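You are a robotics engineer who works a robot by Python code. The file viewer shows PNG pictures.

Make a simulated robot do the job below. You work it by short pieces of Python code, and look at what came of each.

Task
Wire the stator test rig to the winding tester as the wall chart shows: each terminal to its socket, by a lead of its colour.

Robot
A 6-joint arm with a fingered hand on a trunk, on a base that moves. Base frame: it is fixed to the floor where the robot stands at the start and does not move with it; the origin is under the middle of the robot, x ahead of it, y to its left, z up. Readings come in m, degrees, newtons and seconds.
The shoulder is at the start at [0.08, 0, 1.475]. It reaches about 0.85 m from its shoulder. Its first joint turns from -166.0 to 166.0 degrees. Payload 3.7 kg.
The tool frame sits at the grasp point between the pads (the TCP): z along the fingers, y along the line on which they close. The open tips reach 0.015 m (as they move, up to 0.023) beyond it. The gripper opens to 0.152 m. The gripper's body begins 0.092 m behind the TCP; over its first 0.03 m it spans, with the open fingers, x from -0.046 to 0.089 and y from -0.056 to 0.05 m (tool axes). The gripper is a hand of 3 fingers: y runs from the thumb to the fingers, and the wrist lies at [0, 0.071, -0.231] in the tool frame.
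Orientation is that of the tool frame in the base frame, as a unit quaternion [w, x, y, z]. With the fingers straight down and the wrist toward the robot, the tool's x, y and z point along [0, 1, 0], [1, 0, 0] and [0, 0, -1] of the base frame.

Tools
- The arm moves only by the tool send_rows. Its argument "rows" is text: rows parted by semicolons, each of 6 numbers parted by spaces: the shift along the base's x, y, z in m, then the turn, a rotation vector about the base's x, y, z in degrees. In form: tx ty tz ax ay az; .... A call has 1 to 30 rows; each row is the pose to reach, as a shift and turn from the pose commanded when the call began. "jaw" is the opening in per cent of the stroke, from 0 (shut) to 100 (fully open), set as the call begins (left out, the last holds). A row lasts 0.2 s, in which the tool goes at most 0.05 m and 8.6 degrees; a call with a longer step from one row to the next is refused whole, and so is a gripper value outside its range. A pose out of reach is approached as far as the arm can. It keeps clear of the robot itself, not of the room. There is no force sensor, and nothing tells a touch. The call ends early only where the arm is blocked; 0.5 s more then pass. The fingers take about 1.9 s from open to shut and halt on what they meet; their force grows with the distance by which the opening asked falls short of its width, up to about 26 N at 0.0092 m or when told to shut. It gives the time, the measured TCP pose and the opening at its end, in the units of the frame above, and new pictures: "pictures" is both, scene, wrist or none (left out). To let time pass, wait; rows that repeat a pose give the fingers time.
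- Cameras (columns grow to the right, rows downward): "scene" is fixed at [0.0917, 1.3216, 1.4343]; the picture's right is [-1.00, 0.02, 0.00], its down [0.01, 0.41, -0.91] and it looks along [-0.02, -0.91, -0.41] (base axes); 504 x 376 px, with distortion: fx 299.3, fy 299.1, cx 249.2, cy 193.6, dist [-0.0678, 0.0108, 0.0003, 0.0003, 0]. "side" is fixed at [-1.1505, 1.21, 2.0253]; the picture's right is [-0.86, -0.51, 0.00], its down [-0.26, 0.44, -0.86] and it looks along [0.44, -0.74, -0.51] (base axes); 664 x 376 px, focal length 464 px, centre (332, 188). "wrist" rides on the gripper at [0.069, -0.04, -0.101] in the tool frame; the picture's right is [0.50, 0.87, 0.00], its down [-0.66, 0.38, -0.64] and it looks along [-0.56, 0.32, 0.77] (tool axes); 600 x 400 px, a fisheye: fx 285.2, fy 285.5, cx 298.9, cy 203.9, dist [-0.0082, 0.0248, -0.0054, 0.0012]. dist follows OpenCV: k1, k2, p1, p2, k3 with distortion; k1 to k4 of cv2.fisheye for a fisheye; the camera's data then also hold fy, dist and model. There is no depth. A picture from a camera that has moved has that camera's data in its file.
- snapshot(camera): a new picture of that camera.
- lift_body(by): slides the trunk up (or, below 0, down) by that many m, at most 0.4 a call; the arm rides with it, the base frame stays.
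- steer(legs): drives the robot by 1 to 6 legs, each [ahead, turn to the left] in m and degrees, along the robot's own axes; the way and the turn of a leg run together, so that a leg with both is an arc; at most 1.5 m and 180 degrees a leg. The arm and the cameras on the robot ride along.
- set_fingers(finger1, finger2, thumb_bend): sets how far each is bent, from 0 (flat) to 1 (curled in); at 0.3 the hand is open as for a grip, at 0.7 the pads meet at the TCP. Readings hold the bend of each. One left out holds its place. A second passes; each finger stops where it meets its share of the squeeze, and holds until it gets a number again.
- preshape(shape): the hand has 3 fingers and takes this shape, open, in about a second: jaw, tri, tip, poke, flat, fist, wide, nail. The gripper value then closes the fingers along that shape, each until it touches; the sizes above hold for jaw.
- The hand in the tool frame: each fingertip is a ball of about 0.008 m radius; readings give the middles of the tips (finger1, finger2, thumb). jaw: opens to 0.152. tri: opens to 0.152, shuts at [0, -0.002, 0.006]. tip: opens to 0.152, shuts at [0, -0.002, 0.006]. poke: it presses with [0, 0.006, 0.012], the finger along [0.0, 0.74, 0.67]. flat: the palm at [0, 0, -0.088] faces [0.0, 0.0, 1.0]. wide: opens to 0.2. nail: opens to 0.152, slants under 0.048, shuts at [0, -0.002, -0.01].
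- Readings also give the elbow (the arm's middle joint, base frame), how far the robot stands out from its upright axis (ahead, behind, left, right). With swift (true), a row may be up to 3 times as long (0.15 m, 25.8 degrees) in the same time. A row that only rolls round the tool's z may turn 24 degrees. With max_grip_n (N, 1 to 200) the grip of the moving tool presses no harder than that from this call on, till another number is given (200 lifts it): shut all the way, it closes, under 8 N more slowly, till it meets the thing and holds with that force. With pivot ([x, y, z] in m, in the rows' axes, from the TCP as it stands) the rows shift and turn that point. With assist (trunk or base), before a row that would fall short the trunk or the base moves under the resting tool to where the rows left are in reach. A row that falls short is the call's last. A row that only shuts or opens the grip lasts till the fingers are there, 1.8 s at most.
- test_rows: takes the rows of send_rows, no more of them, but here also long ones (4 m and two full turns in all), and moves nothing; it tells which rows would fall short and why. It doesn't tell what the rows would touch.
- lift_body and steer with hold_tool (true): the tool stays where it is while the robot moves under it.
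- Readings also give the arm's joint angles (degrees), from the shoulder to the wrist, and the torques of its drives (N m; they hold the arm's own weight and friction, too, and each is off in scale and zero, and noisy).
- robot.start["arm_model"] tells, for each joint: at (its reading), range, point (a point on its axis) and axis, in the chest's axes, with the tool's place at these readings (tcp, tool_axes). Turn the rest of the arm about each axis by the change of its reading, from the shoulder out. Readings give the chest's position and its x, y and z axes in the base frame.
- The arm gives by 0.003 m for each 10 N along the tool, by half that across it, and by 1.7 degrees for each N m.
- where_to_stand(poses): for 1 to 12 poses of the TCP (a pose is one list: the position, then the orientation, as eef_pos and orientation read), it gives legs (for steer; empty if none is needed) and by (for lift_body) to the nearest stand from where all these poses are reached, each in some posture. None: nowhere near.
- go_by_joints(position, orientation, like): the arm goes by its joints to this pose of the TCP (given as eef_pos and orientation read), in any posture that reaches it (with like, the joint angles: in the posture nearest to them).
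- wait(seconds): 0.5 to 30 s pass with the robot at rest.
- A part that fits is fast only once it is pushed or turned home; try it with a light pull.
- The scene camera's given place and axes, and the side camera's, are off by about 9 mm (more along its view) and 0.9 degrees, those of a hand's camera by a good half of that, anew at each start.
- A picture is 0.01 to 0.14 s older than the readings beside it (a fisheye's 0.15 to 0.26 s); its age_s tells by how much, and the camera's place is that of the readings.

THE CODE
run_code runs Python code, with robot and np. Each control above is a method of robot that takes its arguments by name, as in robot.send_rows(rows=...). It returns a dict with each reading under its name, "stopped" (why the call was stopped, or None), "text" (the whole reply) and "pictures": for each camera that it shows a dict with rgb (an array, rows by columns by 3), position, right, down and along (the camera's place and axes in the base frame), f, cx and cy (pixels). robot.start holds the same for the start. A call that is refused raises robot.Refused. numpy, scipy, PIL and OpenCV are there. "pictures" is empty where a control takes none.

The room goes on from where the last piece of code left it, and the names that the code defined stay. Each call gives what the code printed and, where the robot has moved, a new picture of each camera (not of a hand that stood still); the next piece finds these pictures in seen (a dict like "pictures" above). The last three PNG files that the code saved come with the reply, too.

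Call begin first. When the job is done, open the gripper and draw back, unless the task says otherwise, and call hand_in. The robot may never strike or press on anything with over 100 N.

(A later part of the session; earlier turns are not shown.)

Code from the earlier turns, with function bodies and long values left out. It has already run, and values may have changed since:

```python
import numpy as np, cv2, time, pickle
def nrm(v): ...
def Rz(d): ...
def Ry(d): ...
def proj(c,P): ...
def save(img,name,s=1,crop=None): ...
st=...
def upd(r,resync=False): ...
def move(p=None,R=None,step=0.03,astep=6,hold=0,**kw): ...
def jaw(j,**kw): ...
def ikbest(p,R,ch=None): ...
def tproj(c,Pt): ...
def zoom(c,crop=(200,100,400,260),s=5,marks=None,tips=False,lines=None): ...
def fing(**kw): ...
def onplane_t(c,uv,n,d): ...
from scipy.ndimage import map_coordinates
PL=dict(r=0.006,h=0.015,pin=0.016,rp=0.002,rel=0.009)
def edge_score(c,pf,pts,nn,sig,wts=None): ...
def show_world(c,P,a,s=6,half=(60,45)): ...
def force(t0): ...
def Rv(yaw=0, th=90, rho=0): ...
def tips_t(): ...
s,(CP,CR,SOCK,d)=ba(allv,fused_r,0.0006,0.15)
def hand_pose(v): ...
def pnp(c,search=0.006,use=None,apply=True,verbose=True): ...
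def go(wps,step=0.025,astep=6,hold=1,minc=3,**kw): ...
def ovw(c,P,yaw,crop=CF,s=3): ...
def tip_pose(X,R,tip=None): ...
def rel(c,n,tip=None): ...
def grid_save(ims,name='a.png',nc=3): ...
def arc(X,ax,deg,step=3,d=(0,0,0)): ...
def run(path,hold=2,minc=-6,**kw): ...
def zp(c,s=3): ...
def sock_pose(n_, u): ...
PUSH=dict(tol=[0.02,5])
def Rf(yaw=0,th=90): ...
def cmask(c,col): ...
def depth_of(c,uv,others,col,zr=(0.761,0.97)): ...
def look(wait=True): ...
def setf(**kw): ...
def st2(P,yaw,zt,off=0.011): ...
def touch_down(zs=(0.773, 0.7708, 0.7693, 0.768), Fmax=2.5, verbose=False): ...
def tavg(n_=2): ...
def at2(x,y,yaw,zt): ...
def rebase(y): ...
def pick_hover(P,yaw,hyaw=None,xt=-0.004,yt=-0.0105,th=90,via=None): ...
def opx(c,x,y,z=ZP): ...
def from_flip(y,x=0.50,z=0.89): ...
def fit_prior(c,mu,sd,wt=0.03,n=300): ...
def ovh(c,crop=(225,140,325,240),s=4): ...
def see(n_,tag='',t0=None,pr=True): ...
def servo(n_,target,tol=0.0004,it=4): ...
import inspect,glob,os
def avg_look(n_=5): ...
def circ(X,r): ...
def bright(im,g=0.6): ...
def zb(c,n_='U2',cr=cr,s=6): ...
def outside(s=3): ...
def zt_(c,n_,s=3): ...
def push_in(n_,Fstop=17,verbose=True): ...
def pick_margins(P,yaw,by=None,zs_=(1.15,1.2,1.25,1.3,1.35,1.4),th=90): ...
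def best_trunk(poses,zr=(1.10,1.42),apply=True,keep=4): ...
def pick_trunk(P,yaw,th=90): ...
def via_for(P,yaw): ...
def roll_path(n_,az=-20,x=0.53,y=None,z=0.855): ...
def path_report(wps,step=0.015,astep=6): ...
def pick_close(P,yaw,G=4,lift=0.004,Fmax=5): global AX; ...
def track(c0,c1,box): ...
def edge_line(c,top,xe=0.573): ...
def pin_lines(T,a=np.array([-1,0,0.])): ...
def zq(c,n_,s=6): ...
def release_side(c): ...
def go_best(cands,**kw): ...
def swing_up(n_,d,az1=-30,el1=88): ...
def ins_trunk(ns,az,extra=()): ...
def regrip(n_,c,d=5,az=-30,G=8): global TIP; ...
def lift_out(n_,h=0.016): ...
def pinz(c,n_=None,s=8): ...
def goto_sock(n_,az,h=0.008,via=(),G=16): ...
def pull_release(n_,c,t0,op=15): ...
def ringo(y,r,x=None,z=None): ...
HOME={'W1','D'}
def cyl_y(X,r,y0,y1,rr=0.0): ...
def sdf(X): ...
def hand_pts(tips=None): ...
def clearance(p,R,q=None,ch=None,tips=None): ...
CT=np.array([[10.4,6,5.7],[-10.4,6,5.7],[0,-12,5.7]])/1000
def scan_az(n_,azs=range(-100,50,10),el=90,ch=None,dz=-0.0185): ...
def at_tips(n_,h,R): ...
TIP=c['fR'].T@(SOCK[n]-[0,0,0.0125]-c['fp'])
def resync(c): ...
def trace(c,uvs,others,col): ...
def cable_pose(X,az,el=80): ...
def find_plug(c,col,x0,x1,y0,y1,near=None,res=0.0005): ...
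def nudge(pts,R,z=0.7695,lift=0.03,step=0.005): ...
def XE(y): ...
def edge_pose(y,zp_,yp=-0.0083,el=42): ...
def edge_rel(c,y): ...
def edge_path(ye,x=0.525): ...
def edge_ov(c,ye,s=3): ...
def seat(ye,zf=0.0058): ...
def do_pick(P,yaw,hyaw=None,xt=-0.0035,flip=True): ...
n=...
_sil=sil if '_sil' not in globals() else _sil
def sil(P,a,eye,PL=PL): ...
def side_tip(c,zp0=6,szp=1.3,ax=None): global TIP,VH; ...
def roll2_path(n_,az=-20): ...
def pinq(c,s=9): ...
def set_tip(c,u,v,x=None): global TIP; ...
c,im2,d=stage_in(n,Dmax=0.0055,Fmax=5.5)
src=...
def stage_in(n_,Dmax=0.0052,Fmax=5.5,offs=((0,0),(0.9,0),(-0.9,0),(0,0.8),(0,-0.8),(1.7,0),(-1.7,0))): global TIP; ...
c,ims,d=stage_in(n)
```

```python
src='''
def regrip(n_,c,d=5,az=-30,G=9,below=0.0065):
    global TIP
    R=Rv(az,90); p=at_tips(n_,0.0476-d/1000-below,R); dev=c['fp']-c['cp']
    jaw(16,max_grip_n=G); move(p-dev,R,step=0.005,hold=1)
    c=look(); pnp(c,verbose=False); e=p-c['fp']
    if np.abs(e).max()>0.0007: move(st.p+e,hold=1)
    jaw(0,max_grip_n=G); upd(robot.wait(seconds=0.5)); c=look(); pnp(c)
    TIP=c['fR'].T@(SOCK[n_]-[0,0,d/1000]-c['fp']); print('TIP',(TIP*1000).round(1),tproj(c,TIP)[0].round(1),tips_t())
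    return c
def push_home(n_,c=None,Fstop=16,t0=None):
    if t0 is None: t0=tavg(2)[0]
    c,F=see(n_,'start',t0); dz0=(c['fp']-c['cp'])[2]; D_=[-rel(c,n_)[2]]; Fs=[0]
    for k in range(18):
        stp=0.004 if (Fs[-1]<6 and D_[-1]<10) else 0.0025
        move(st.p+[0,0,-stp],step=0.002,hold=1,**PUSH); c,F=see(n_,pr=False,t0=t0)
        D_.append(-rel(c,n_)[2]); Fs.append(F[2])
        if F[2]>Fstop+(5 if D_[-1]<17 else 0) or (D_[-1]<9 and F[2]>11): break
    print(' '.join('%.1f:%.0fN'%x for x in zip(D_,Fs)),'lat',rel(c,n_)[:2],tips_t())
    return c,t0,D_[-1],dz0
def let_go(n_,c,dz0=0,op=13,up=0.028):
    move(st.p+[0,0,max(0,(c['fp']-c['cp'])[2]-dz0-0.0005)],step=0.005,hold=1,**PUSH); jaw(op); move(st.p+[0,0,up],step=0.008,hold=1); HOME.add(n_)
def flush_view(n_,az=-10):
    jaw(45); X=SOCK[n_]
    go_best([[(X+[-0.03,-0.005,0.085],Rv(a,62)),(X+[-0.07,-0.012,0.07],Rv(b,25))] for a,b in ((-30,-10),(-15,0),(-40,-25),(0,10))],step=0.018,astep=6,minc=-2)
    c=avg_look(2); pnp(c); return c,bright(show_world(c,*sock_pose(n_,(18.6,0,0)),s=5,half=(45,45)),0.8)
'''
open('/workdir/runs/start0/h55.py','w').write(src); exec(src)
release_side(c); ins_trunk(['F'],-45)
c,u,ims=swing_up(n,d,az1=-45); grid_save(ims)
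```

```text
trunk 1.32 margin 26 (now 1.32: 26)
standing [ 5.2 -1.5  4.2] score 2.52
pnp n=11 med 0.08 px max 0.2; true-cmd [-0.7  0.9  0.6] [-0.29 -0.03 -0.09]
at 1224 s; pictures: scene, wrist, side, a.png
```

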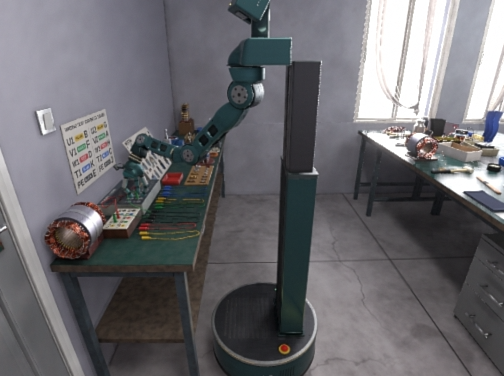

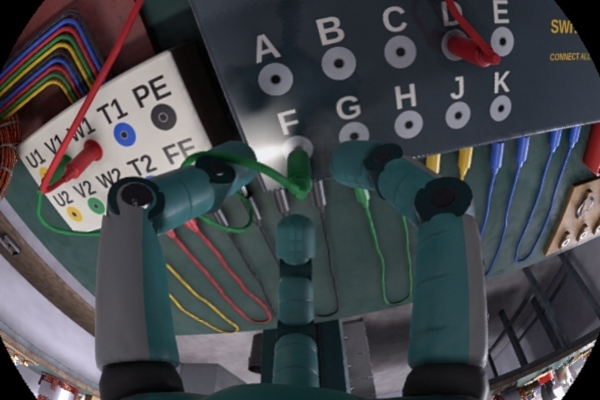

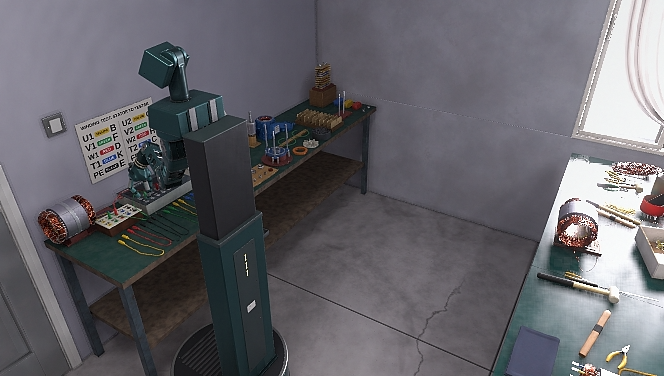

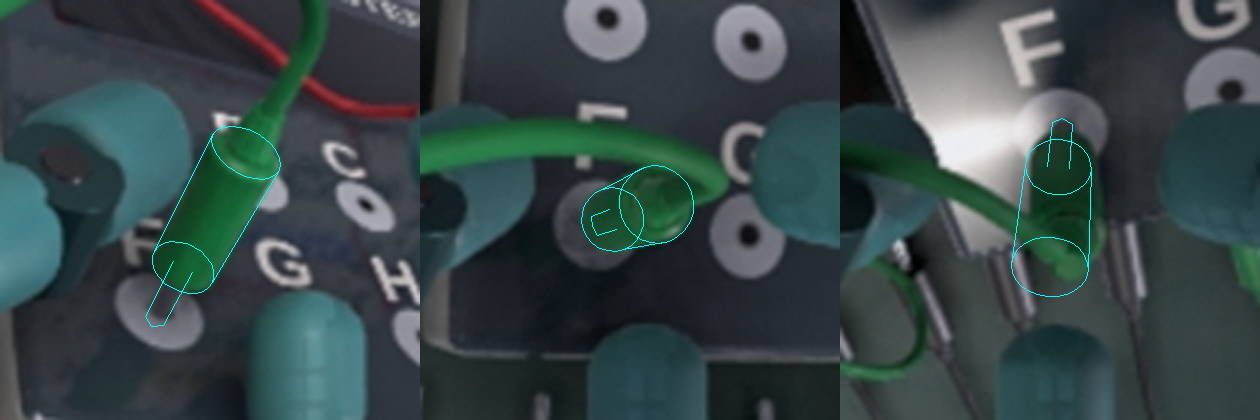

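```python
c=regrip(n,c,d=4.7,az=-45,G=14); ims=[zp(c)]
c,t0,dep,dz0=push_home(n); ims.append(zp(c))
if dep>17:
    let_go(n,c,dz0); c,im=flush_view(n); ims.append(cv2.resize(im,(420,420)))
grid_save(ims); save(outside(),'b.png')
```

```text
pnp n=13 med 0.05 px max 0.1; true-cmd [-0.5  0.9  0.6] [-0.18  0.   -0.09]
TIP [-0.3 -0.  47.1] [294.1 149.6] [[12.3, 6.7, 5.5], [-7.1, 4.9, 4.2], [-0.1, -11.9, 6.1]]
start [ 0.  -0.  -4.7] dev [-0.5  0.8  0.6] F [-0.4 -0.3  0.5] 
4.7:0N 6.0:4N 7.3:8N 7.7:12N lat [ 1.6 -0.6] [[10.9, 8.0, 5.2], [-5.4, 2.6, 5.3], [-0.1, -11.9, 6.1]]
at 1234 s; pictures: scene, wrist, side, a.png, b.png
```

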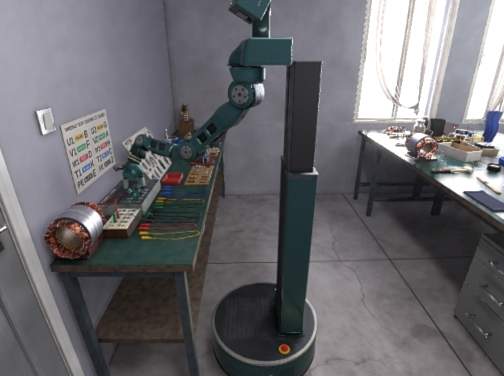

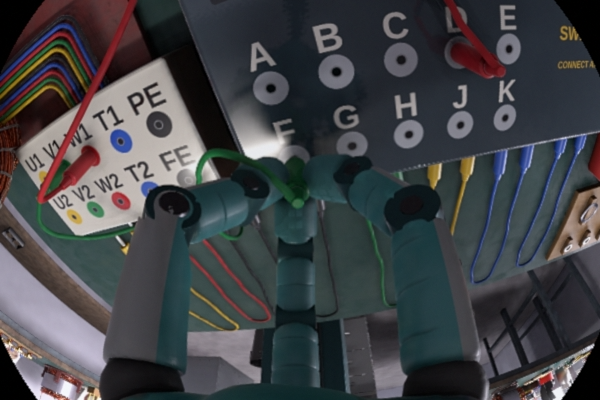

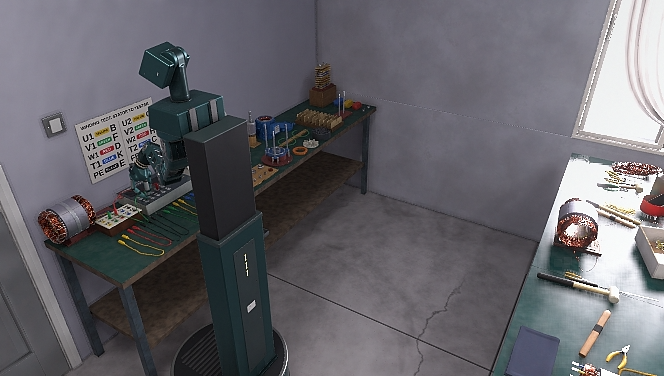

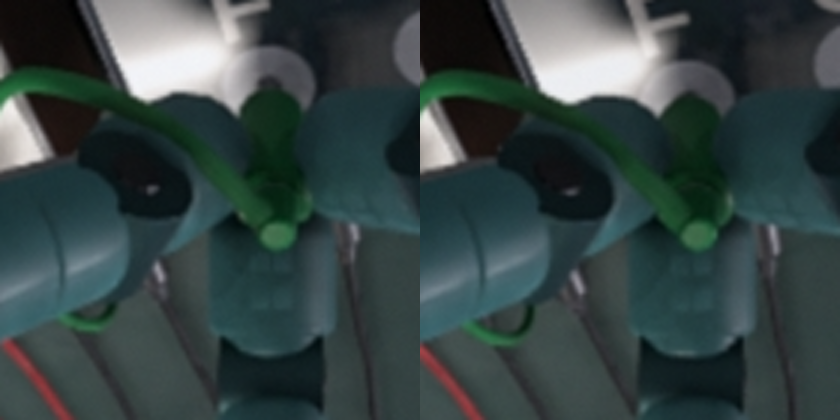

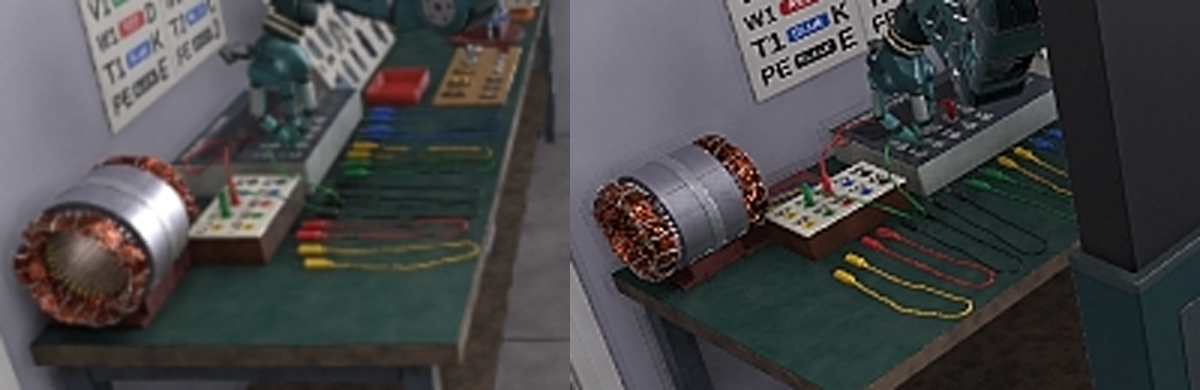

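```python
src='''
def grip_centre(tips=None):
    t=np.array(st.r['fingertips']) if tips is None else tips
    A=2*(t[1:,:2]-t[0,:2]); b=(t[1:,:2]**2).sum(1)-(t[0,:2]**2).sum(); x=np.linalg.solve(A,b)
    return np.r_[x,t[:,2].mean()],np.linalg.norm(t[0,:2]-x)
def straighten(n_,c,d):
    global TIP
    g,r_=grip_centre(); G_=c['fp']+c['fR']@g; up=nrm(G_-SOCK[n_]); ax=np.cross(up,[0,0,1]); ang=np.degrees(np.arcsin(np.linalg.norm(ax)))
    print('grip centre',(g*1000).round(1),'r %.1f'%(r_*1000),'lean %.1f'%ang)
    TIP=c['fR'].T@(SOCK[n_]-up*d/1000-c['fp'])
    if ang>1.5:
        X=SOCK[n_]-(c['fp']-c['cp']); run(arc(X,nrm(ax),ang,step=2),minc=-8,**PUSH)
    c,F=see(n_,'straight'); return c
'''
open('/workdir/runs/start0/h56.py','w').write(src); exec(src)
move(st.p+[0,0,(c['fp']-c['cp'])[2]-dz0-0.0005],step=0.004,hold=2,**PUSH); c,F=see(n,'eased'); c=straighten(n,c,7)
ims=[zp(c)]; c,t0,dep,dz0=push_home(n); ims.append(zp(c))
if dep>17:
    let_go(n,c,dz0); c,im=flush_view(n); ims.append(cv2.resize(im,(420,420)))
grid_save(ims); save(outside(),'b.png')
```

```text
eased [ 0.2 -0.2 -7. ] dev [-0.4  0.7  1.8] F [0. 0. 0.] 
grip centre [ 5.1 -1.8  5.5] r 11.4 lean 9.4
straight [-0.3  0.3 -7.1] dev [-0.5  1.   1.8] F [0. 0. 0.] 
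start [-0.3  0.3 -7.1] dev [-0.5  1.   1.8] F [0.1 0.2 0.1] 
7.1:0N 11.4:0N 12.6:3N 13.8:4N 14.8:7N 15.8:9N 19.6:8N 20.2:10N 20.5:13N 20.8:17N lat [ 1.1 -0.3] [[10.9, 8.0, 5.2], [-4.7, 3.3, 4.2], [-0.1, -11.9, 6.1]]
pnp n=10 med 0.04 px max 0.1; true-cmd [-1.1  1.1  1. ] [-0.22 -0.26 -0.15]
at 1257 s; pictures: scene, wrist, side, a.png, b.png
```

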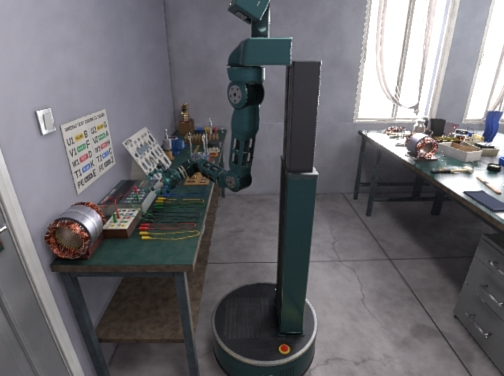

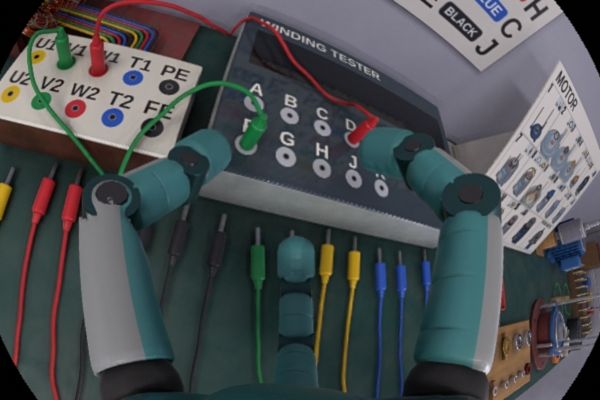

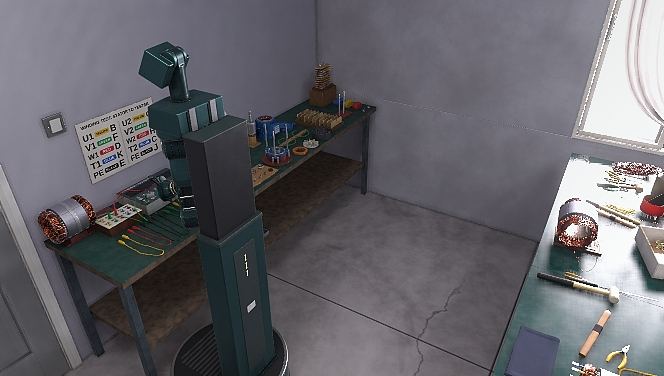

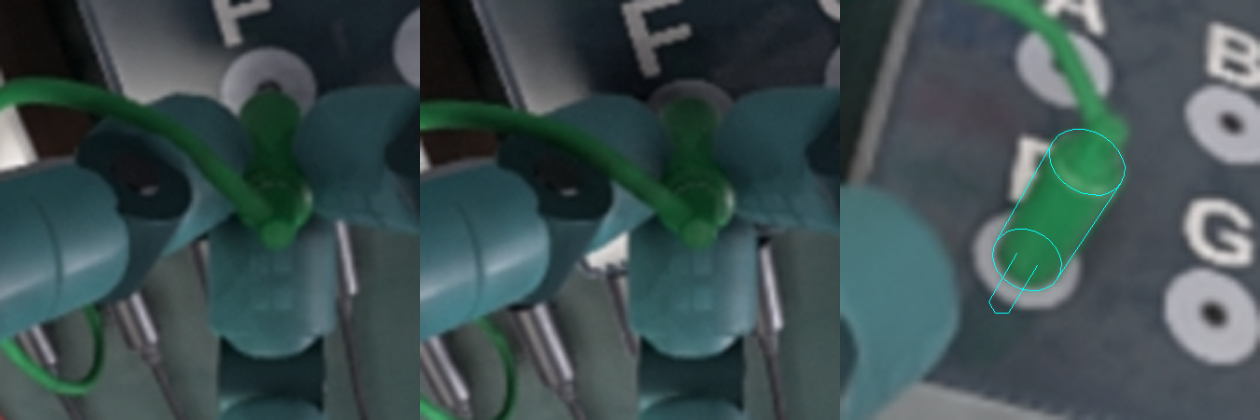

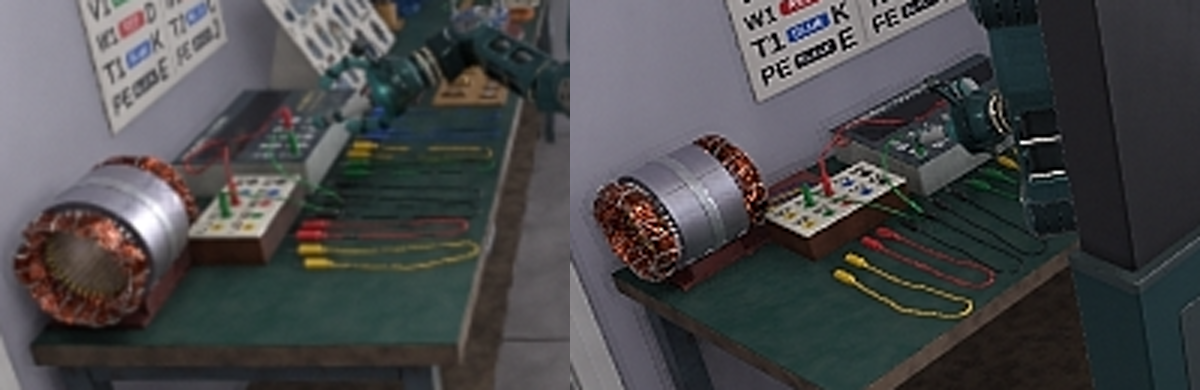

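```python
src='''
def survey(y,x=0.50,jw=100):
    jaw(jw); V=[]
    for p,R in (([x+0.01,y-0.04,0.91],Rv(5,30)),([x,y,0.92],Rv(0,50)),([x+0.01,y+0.04,0.92],Rv(-22,70))):
        go([(p,R)],step=0.035,astep=8); c=look(); pnp(c,verbose=False); V.append(c)
    return V
def cable_cloud(V,col,box,res=0.002,thr=0.10):
    (x0,x1),(y0,y1),(z0,z1)=box
    X=np.stack(np.meshgrid(np.arange(x0,x1,res),np.arange(y0,y1,res),np.arange(z0,z1,res),indexing='ij'),-1).reshape(-1,3); s=np.ones(len(X))
    for o in V:
        m=cv2.GaussianBlur(cmask(o,col),(0,0),0.7); u=proj(o,X); v=map_coordinates(m,[u[:,1],u[:,0]],order=1); k=v>thr; X=X[k]; s=np.minimum(s[k],v[k])
    return X,s
'''
open('/workdir/runs/start0/h57.py','w').write(src); exec(src)
V=survey(0.14); save(np.vstack([np.hstack([V[0]['rgb'],V[1]['rgb']]),np.hstack([V[2]['rgb'],V[2]['rgb']*0])]),'a.png')
```

```text
at 1264 s; pictures: scene, wrist, side, a.png
```

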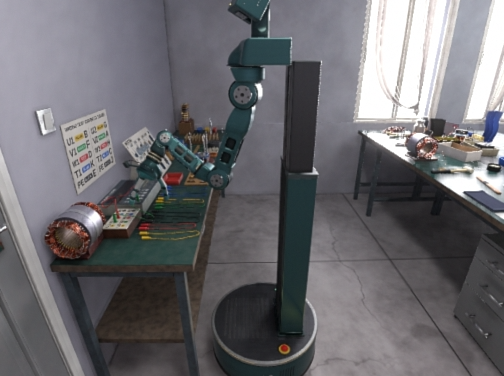

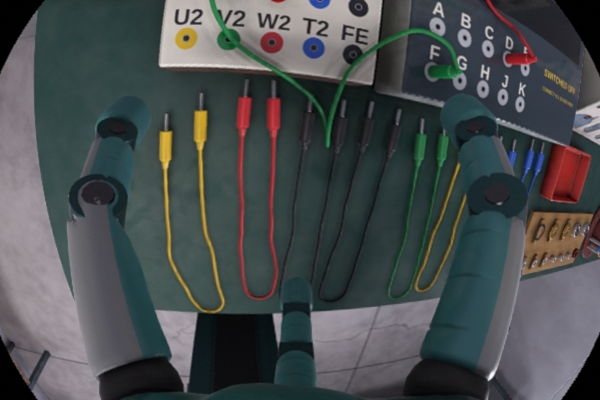

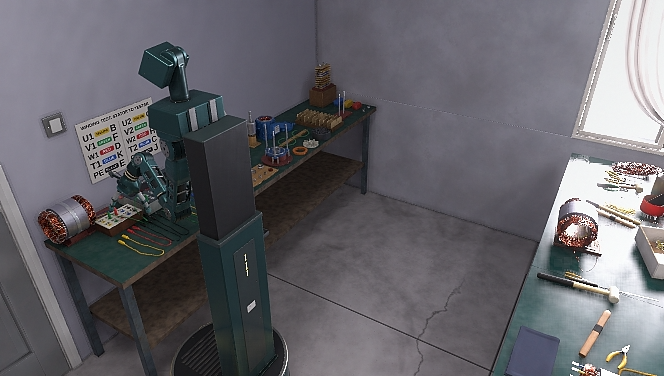

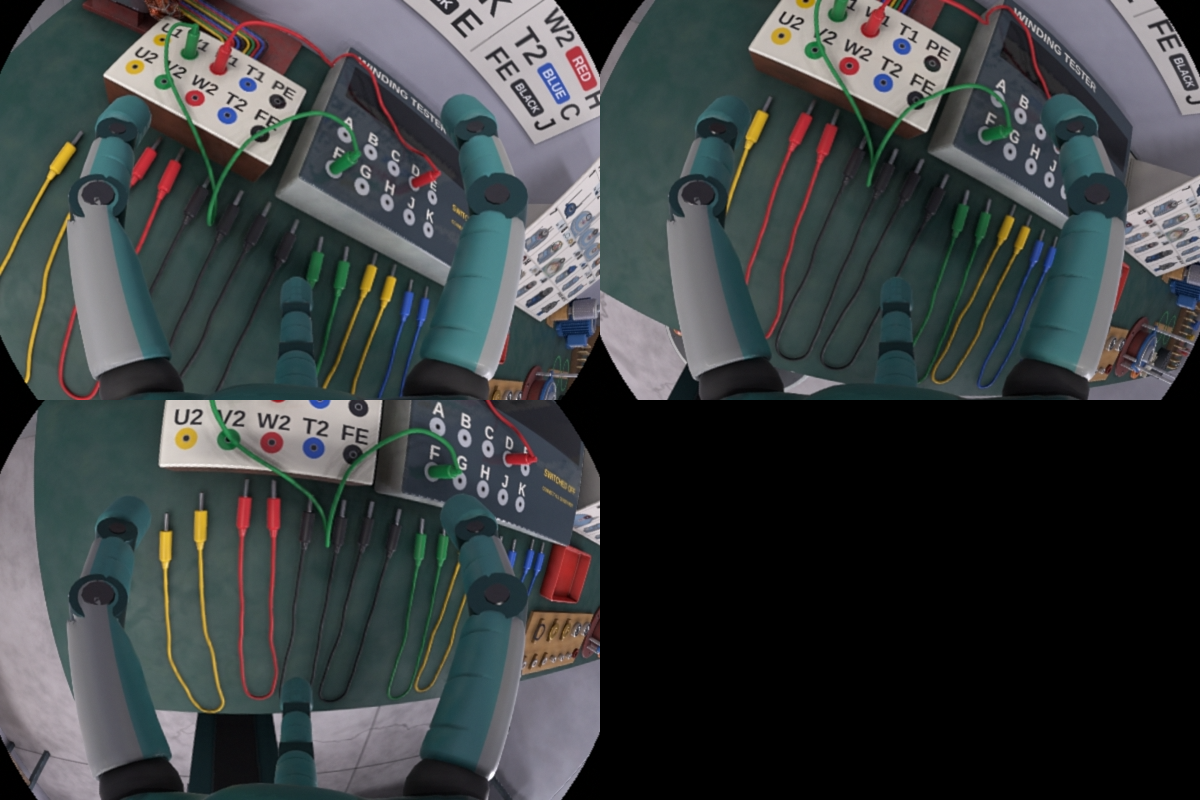

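```python
trace(V[0],[(178,24),(166,60),(174,97),(188,120),(202,150),(212,175),(211,222),(220,182),(232,161),(250,140),(280,122),(320,112),(350,125)],V[1:],'green');
```

```text
(178, 24) [([0.5754, 0.204, 0.9057], 0.0)]
(166, 60) [([0.598, 0.223, 0.8409], 0.21), ([0.589, 0.2176, 0.8523], 0.18)]
(174, 97) [([0.5892, 0.2062, 0.8107], 0.07)]
(188, 120) [([0.5748, 0.1828, 0.8117], 0.17)]
(202, 150) [([0.5305, 0.1529, 0.865], 0.17), ([0.568, 0.1612, 0.7875], 0.15)]
(212, 175) [([0.5353, 0.141, 0.8258], 0.21), ([0.556, 0.1423, 0.7754], 0.14)]
(211, 222) [([0.5181, 0.1234, 0.7653], 0.18)]
(220, 182) [([0.5433, 0.1329, 0.8009], 0.19)]
(232, 161) [([0.5612, 0.1323, 0.8101], 0.19)]
(250, 140) [([0.5829, 0.1274, 0.8179], 0.16)]
(280, 122) [([0.6044, 0.113, 0.8323], 0.16)]
(320, 112) [([0.5474, 0.1094, 0.9276], 0.23), ([0.6228, 0.0884, 0.8496], 0.18)]
(350, 125) [([0.5923, 0.0745, 0.8867], 0.21), ([0.6025, 0.07, 0.8766], 0.15)]
at 1264 s; pictures: none, as the robot has not moved
```

```python
src='''
def basket(X,az,el=80,jw=16,under=0.013,minc=-1,side=0.003):
    jaw(jw); R=Rv(az,el); p=np.array(X)-R@np.array([0,0,0.006-under])
    go([(p+[-0.01,0,0.06],R)],step=0.03,astep=7,minc=minc); go([(p,R)],step=0.01,minc=minc); c=look(); ims=[zoom(c,(180,90,420,290),2)]
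    jaw(0,max_grip_n=5); c=look(); ims.append(zoom(c,(180,90,420,290),2)); print(tips_t()); return ims
'''
open('/workdir/runs/start0/h58.py','w').write(src); exec(src)
ims=basket([0.541,0.134,0.798],0,72,jw=14,under=0.011)
go([([0.535,0.135,0.84],Rv(0,72)),([0.56,0.135,0.92],Rv(-15,68))],step=0.012,astep=4); c=look(); ims.append(zoom(c,(180,90,420,290),2)); grid_save(ims); save(outside(),'b.png')
```

```text
[[5.9, 3.6, 9.5], [-7.1, 3.7, 8.8], [-0.2, -6.5, 9.1]]
at 1276 s; pictures: scene, wrist, side, a.png, b.png
```

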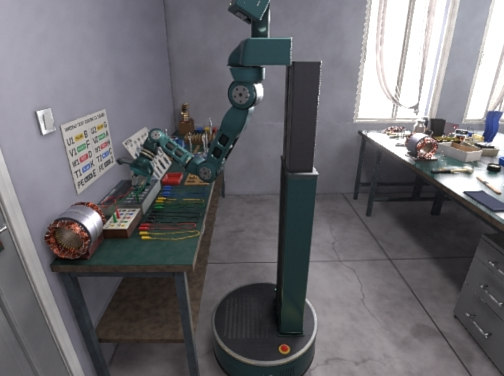

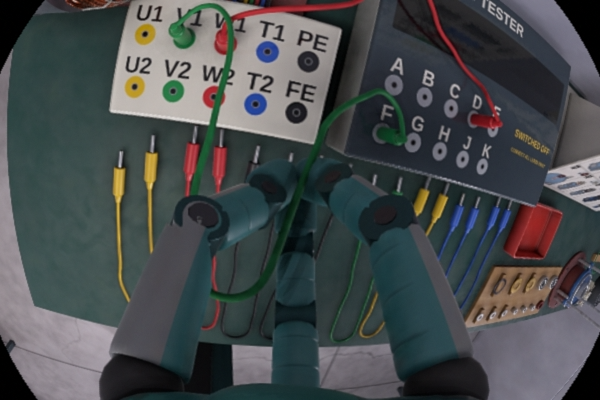

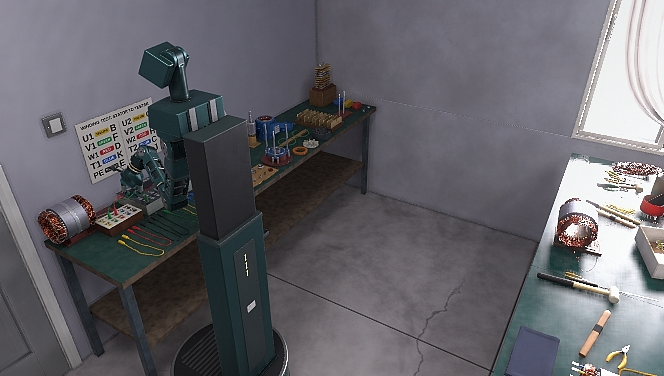

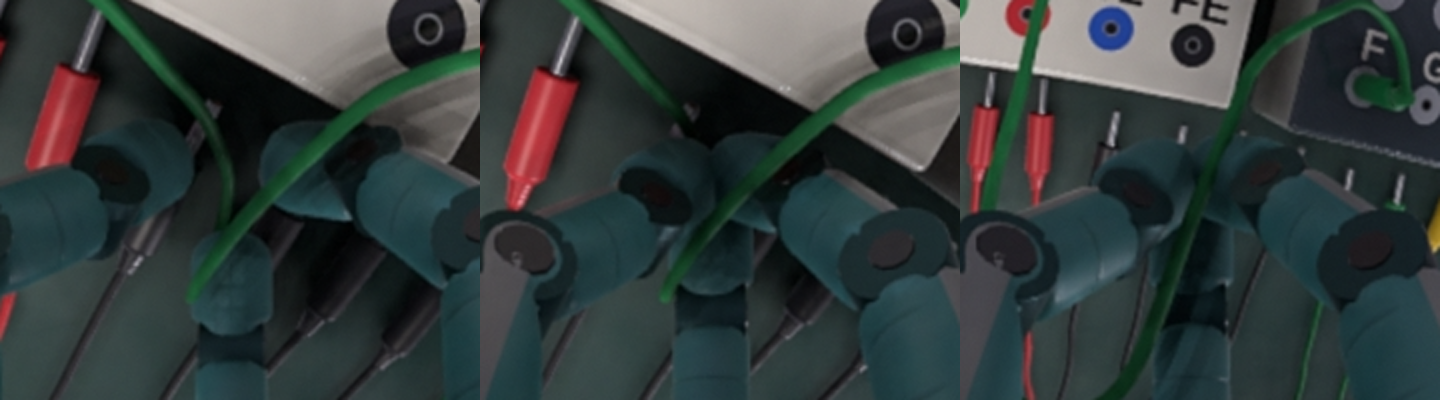

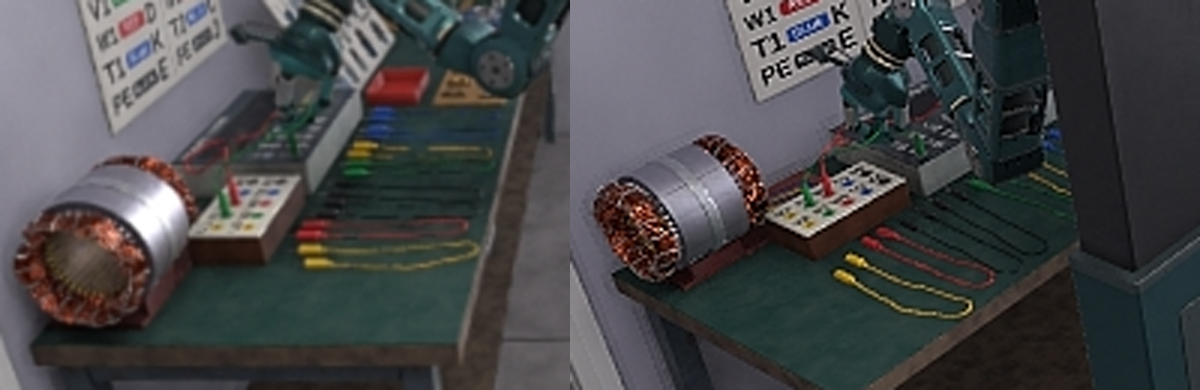

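```python
go([([0.62,0.13,0.965],Rv(-25,66)),([0.69,0.12,0.955],Rv(-35,60)),([0.745,0.115,0.90],Rv(-40,58)),([0.755,0.115,0.865],Rv(-40,58))],step=0.012,astep=4); c=look(); ims=[c['rgb']]; a1=outside()
jaw(42); c=look(); ims.append(c['rgb']); save(np.hstack(ims),'a.png'); save(np.vstack([a1,outside()]),'b.png')
```

```text
at 1286 s; pictures: scene, wrist, side, a.png, b.png
```

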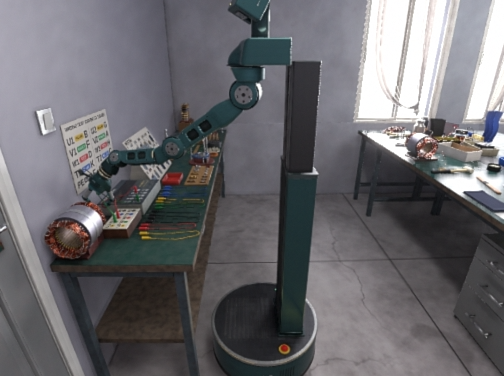

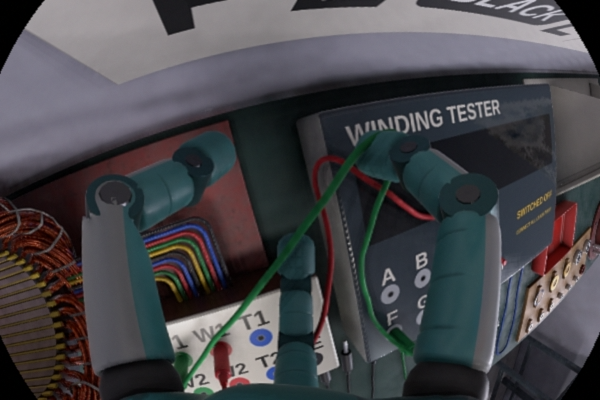

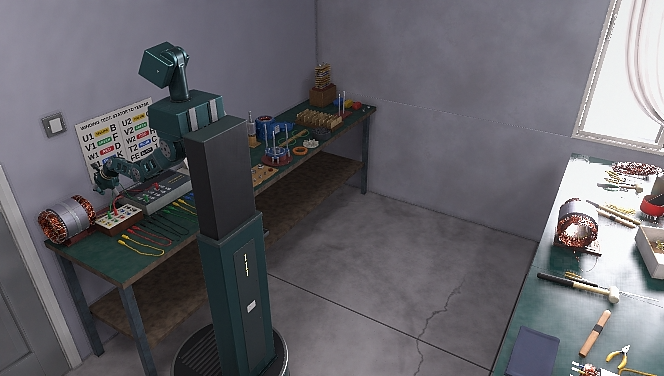

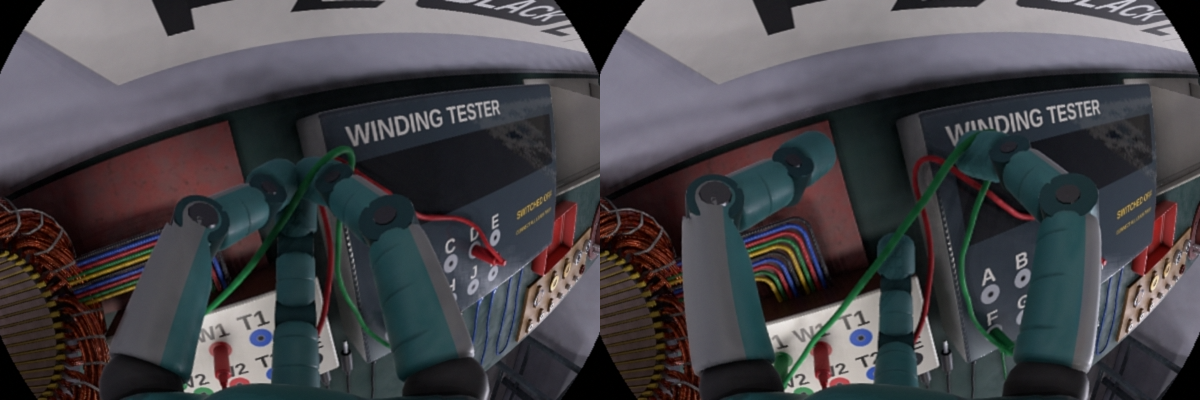

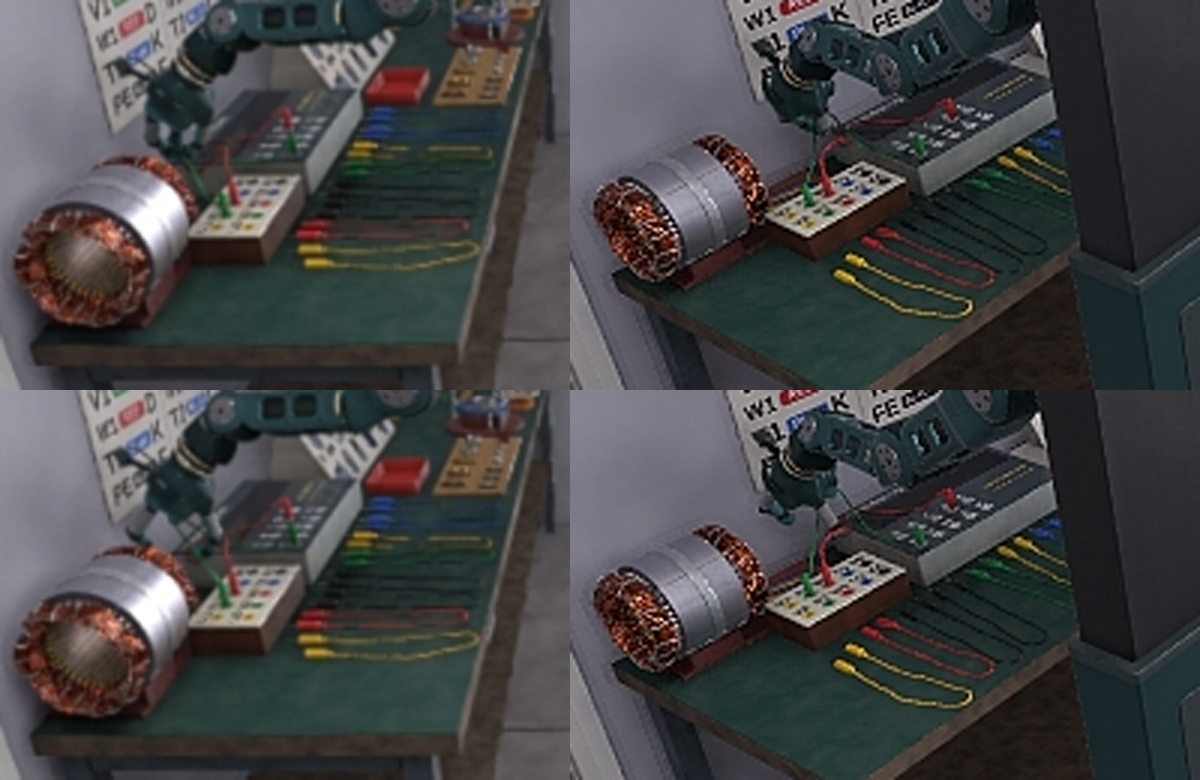

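```python
jaw(60); move(st.p-st.R[:,2]*0.04+[-0.01,0.0,0.0],step=0.008,hold=1); c=look(); ims=[c['rgb']]
move(st.p+[-0.02,0,0.035],step=0.012,hold=1); c=look(); ims.append(c['rgb']); save(np.hstack(ims),'a.png')
```

```text
at 1291 s; pictures: scene, wrist, side, a.png
```

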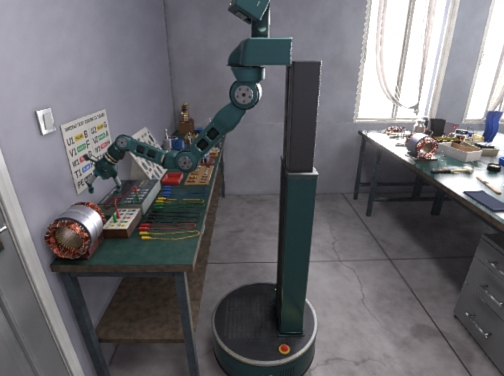

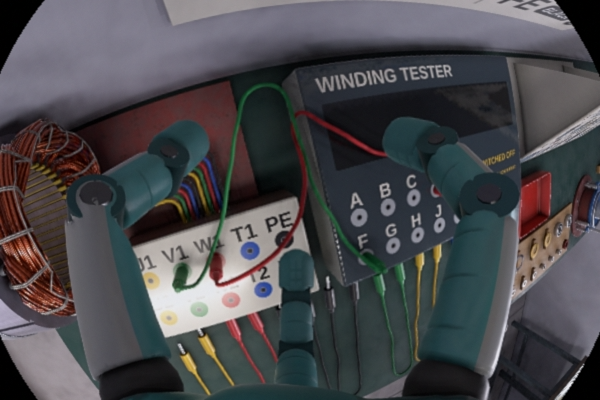

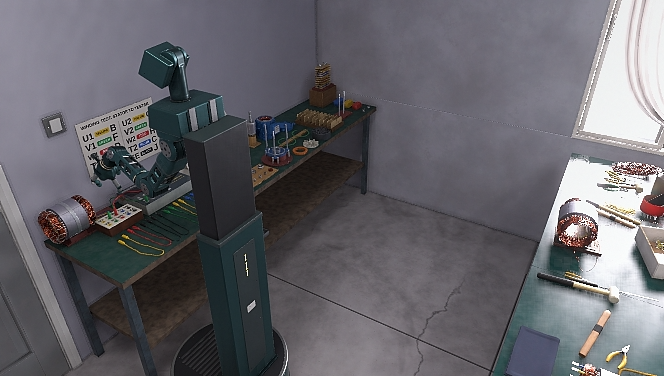

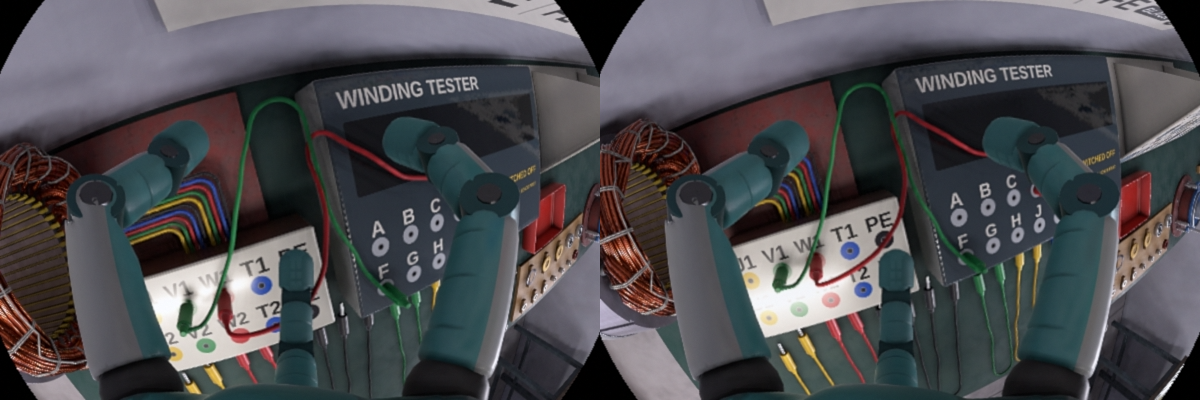

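```python
jaw(20); go([([0.60,0.15,0.97],Rv(-25,55)),([0.52,0.22,0.92],Rv(0,45))],step=0.03,astep=7)
def hand_clear(p,R,tips=CT):
    P,r,nm=hand_pts(tips); D=sdf(p+P@R.T)-r[:,None]; D[:,[0,1]]+=0.0
    i,j=np.unravel_index(np.argmin(D),D.shape); return round(float(D[i,j])*1000,1),nm[i],['box','tester','table','wall','plate','stand','poster','stator','plug'][j]
res=[]
for az in range(-100,70,10):
    for tilt in (0,10,20,30):
        for td in ((0,) if tilt==0 else (0,20,40,60,-20)):
            R=Rz(td)@Ry(-tilt)@Rz(-td)@Rv(az,90)
            cl=min(hand_clear(at_tips('U1',h,R),R) for h in (0.0225,0.035,0.05)); m=min(ikbest(at_tips('U1',h,R),R)[1] for h in (0.012,0.05))
            res.append((cl[0],az,tilt,td,round(m),cl[1:]))
for t in (0,10,20,30):
    print(t,sorted([r for r in res if r[2]==t and r[4]>5],reverse=True)[:5])
```

```text
0 [(2.2, -100, 0, 0, 9, ('kn1', 'stator')), (-12.4, -10, 0, 0, 18, ('cam', 'stator')), (-17.3, -20, 0, 0, 32, ('kn2', 'stator')), (-18.3, -70, 0, 0, 11, ('kn2', 'stator')), (-24.0, -30, 0, 0, 36, ('kn2', 'stator'))]
10 [(5.1, -100, 10, 40, 9, ('dist2', 'stator')), (4.9, -100, 10, 60, 8, ('dist1', 'stator')), (4.5, -100, 10, 20, 10, ('dist2', 'stator')), (3.2, -100, 10, 0, 11, ('dj2', 'stator')), (0.1, -100, 10, -20, 12, ('prox2', 'stator'))]
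20 [(6.7, 20, 20, 40, 16, ('dist0', 'stator')), (6.7, -100, 20, 40, 7, ('dist2', 'stator')), (5.4, 20, 20, 20, 17, ('dist0', 'stator')), (5.4, -100, 20, 20, 11, ('dist2', 'stator')), (4.7, 10, 20, 20, 21, ('dist2', 'stator'))]
30 [(7.3, 20, 30, 40, 17, ('dj1', 'plug')), (6.6, 10, 30, 20, 25, ('dist2', 'stator')), (6.4, 20, 30, 20, 20, ('dist0', 'stator')), (6.4, -100, 30, 20, 12, ('dist2', 'stator')), (6.2, 10, 30, 0, 28, ('dist2', 'stator'))]
at 1294 s; pictures: scene, wrist, side
```

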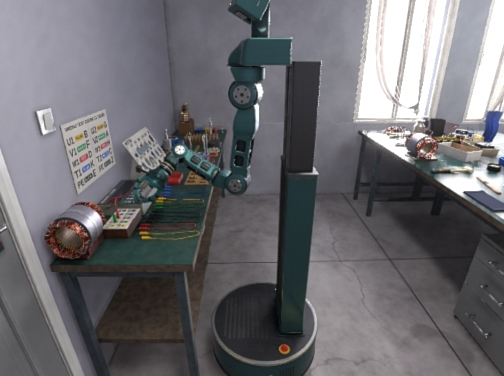

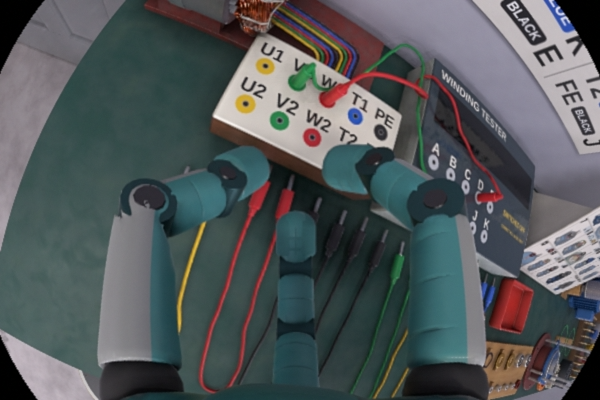

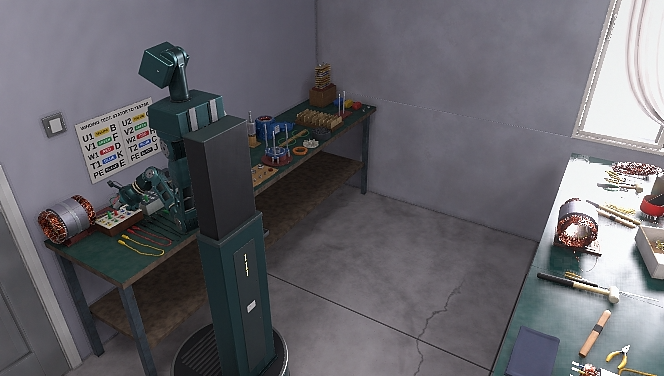

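```python
print([ (az,el,min(hand_clear(at_tips('U1',h,Rv(az,el)),Rv(az,el)) for h in (0.021,0.035,0.05))) for az in (8,15) for el in (68,72,75)])
jaw(60); c=look(); pnp(c); resync(c); P,yaw=find_plug(c,'yellow',0.44,0.58,0.22,0.33,near=(0.50,0.283,0.018))
src='''
def pick_to_edge(P,yaw,ye,hyaw=None,flip=True,xt=-0.0035):
    c,P,yaw=do_pick(P,yaw,hyaw=hyaw,flip=flip,xt=xt); ims=[ovw(c,P,yaw)]
    c,im2,held=pick_close(P,yaw,Fmax=3); ims+=[im2[0],im2[2]]
    if held:
        W_=edge_path(ye); go(W_,step=0.012,astep=5,minc=1)
        c=look(); print(tips_t(),edge_rel(c,ye)); ims.append(edge_ov(c,ye)[:420])
    grid_save([cv2.resize(i,(330,308)) for i in ims],nc=4); return c,held
'''
open('/workdir/runs/start0/h59.py','w').write(src); exec(src)
ye=0.25; c,held=pick_to_edge(P,yaw,ye)
```

```text
[(8, 68, (4.5, 'dist2', 'stator')), (8, 72, (3.8, 'dist2', 'stator')), (8, 75, (0.3, 'cam', 'stator')), (15, 68, (6.5, 'dist2', 'stator')), (15, 72, (5.8, 'dist2', 'stator')), (15, 75, (2.8, 'cam', 'stator'))]
pnp n=8 med 0.08 px max 0.3; true-cmd [ 0.4 -0.1  0.5] [ 0.02 -0.35  0.2 ]
found [0.5028 0.2833 0.7662] yaw -2.8 scores 0.32 3.20
trunk 1.40 margin 17 (now 1.32: 2)
plug [0.5012 0.2844 0.7662] yaw -1.9 score 3.93 tool [-0.9 -9.  23.6]
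clearance at table (9.9, 'dist1', 'table')
down at 0.7668 [0.7688 0.7696 0.7694] [-0.2  0.1  2.5]
plug [0.5019 0.2838 0.7662] yaw -1.8 score 3.74 tool [ -4.3 -10.6   9.5]
[[6.1, 3.1, 6.7], [-6.2, 3.9, 7.4], [-0.2, -19.6, 6.1]]
[[6.1, 3.1, 6.7], [-6.2, 3.9, 7.4], [-0.2, -19.6, 6.1]]
HELD
[[6.1, 3.1, 6.7], [-6.2, 3.9, 7.4], [-0.2, -19.6, 6.1]] [-9.2 26.3]
at 1331 s; pictures: scene, wrist, side, a.png
```

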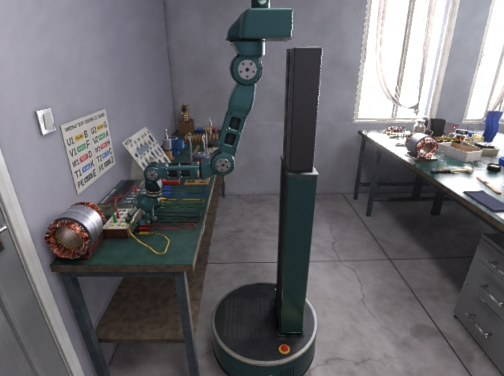

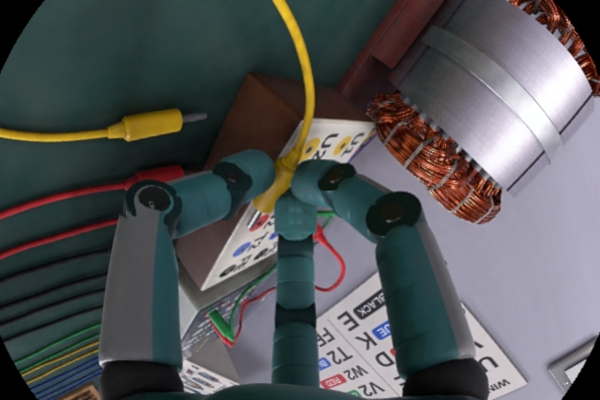

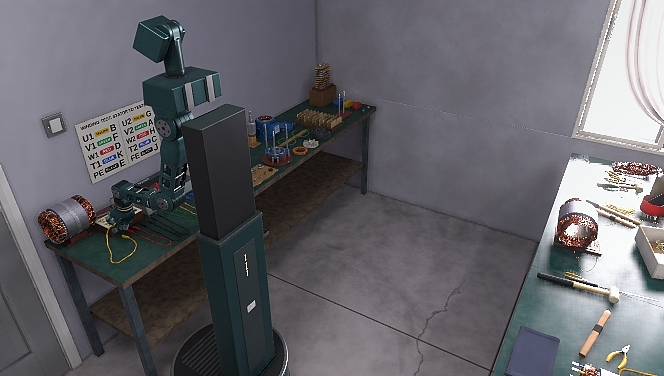

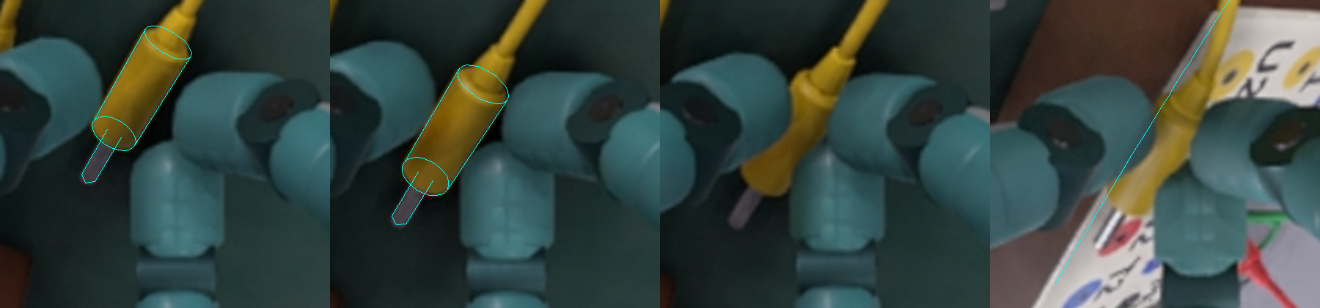

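```python
src='''
def edge_offset(c,ye):
    # lateral (tool y) offset of the real edge from the modelled one, from the picture
    xe,top=XE(ye); ys=np.r_[np.linspace(ye-0.075,ye-0.045,14),np.linspace(ye+0.028,ye+0.04,5)]
    lo,hi=((0.104,0.276) if top<0.815 else (-0.24,0.067)); ys=ys[(ys>lo)&(ys<hi)]
    if len(ys)<5: return 0.0
    E=np.c_[np.full(len(ys),xe),ys,np.full(len(ys),top)]; d=c['fR'][:,1]; O=np.arange(-0.004,0.0041,0.0002)
    s=[np.median(edge_score(c,lambda X:proj(c,X),E+d*o,np.tile(d,(len(E),1)),0.8)) for o in O]
    return float(O[int(np.argmax(s))])
def seat(ye,zf=0.0058,c=None):
    c=c or look(); o=edge_offset(c,ye); e=(edge_rel(c,ye)[0]+8.3)/1000; dy=float(np.clip(0.7*o+e,-0.003,0.003)); print('edge offset %.1f rel %.1f'%(o*1000,e*1000))
    def ep(z):
        p,R=edge_pose(ye,z); return p+R[:,1]*dy,R
    p,R=ep(0.0135); move(p,R,step=0.004,hold=1); t0=tavg(1)[0]
    p,R=ep(0.0075); move(p,R,step=0.002,hold=2,**PUSH); c=look(); F=R.T@force(t0); print('edge',edge_rel(c,ye),'Ft',F.round(1),tips_t()); ims=[edge_ov(c,ye)]
    if F[2]>-1.5: print('no contact felt'); return c,ims,False
    p,R=ep(zf); move(p,R,hold=1,**PUSH); fing(thumb_bend=0.630)
    jaw(0,max_grip_n=12); jaw(0); move(st.p-R[:,2]*0.012,step=0.004,hold=1); c=look(); print(tips_t()); ims.append(edge_ov(c,ye))
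    ok=c['tips'][2,1]<-0.0185; print('SEATED' if ok else 'SEAT DOUBTFUL'); return c,ims,ok
def pin_grid(c,s=10):
    uv=tproj(c,TIP)[0]; x0,y0=int(uv[0]-16),int(uv[1]-22)
    im=bright(zoom(c,(x0,y0,x0+36,y0+34),s,lines=pin_lines(TIP,hand_pose(VH)[1])[:1]),0.7); print('grid origin',x0,y0,'scale',s); return im
def seat_to_stage(ye,n_,c=None,az=-20):
    c,ims,ok=seat(ye,c=c)
    if ok:
        go_best([roll2_path(n_,az)],step=0.015,astep=6,minc=1)
        c=avg_look(4); pnp(c); print(tips_t()); side_tip(c); print(rel(c,n_)); ims+=[ovh(c,(225,145,325,245))]; save(pin_grid(c),'b.png')
    grid_save([cv2.resize(i,(330,330)) for i in ims],nc=4); return c,ok
'''
open('/workdir/runs/start0/h60.py','w').write(src); exec(src)
n='V2'; c,ok=seat_to_stage(ye,n,c)
```

```text
edge offset -2.4 rel -0.9
edge [-6.1 14.3] Ft [ 0.5 -2.1 -1.4] [[6.1, 3.1, 6.7], [-6.2, 3.9, 7.4], [-0.2, -19.6, 6.1]]
no contact felt
at 1334 s; pictures: scene, wrist, side, a.png
```

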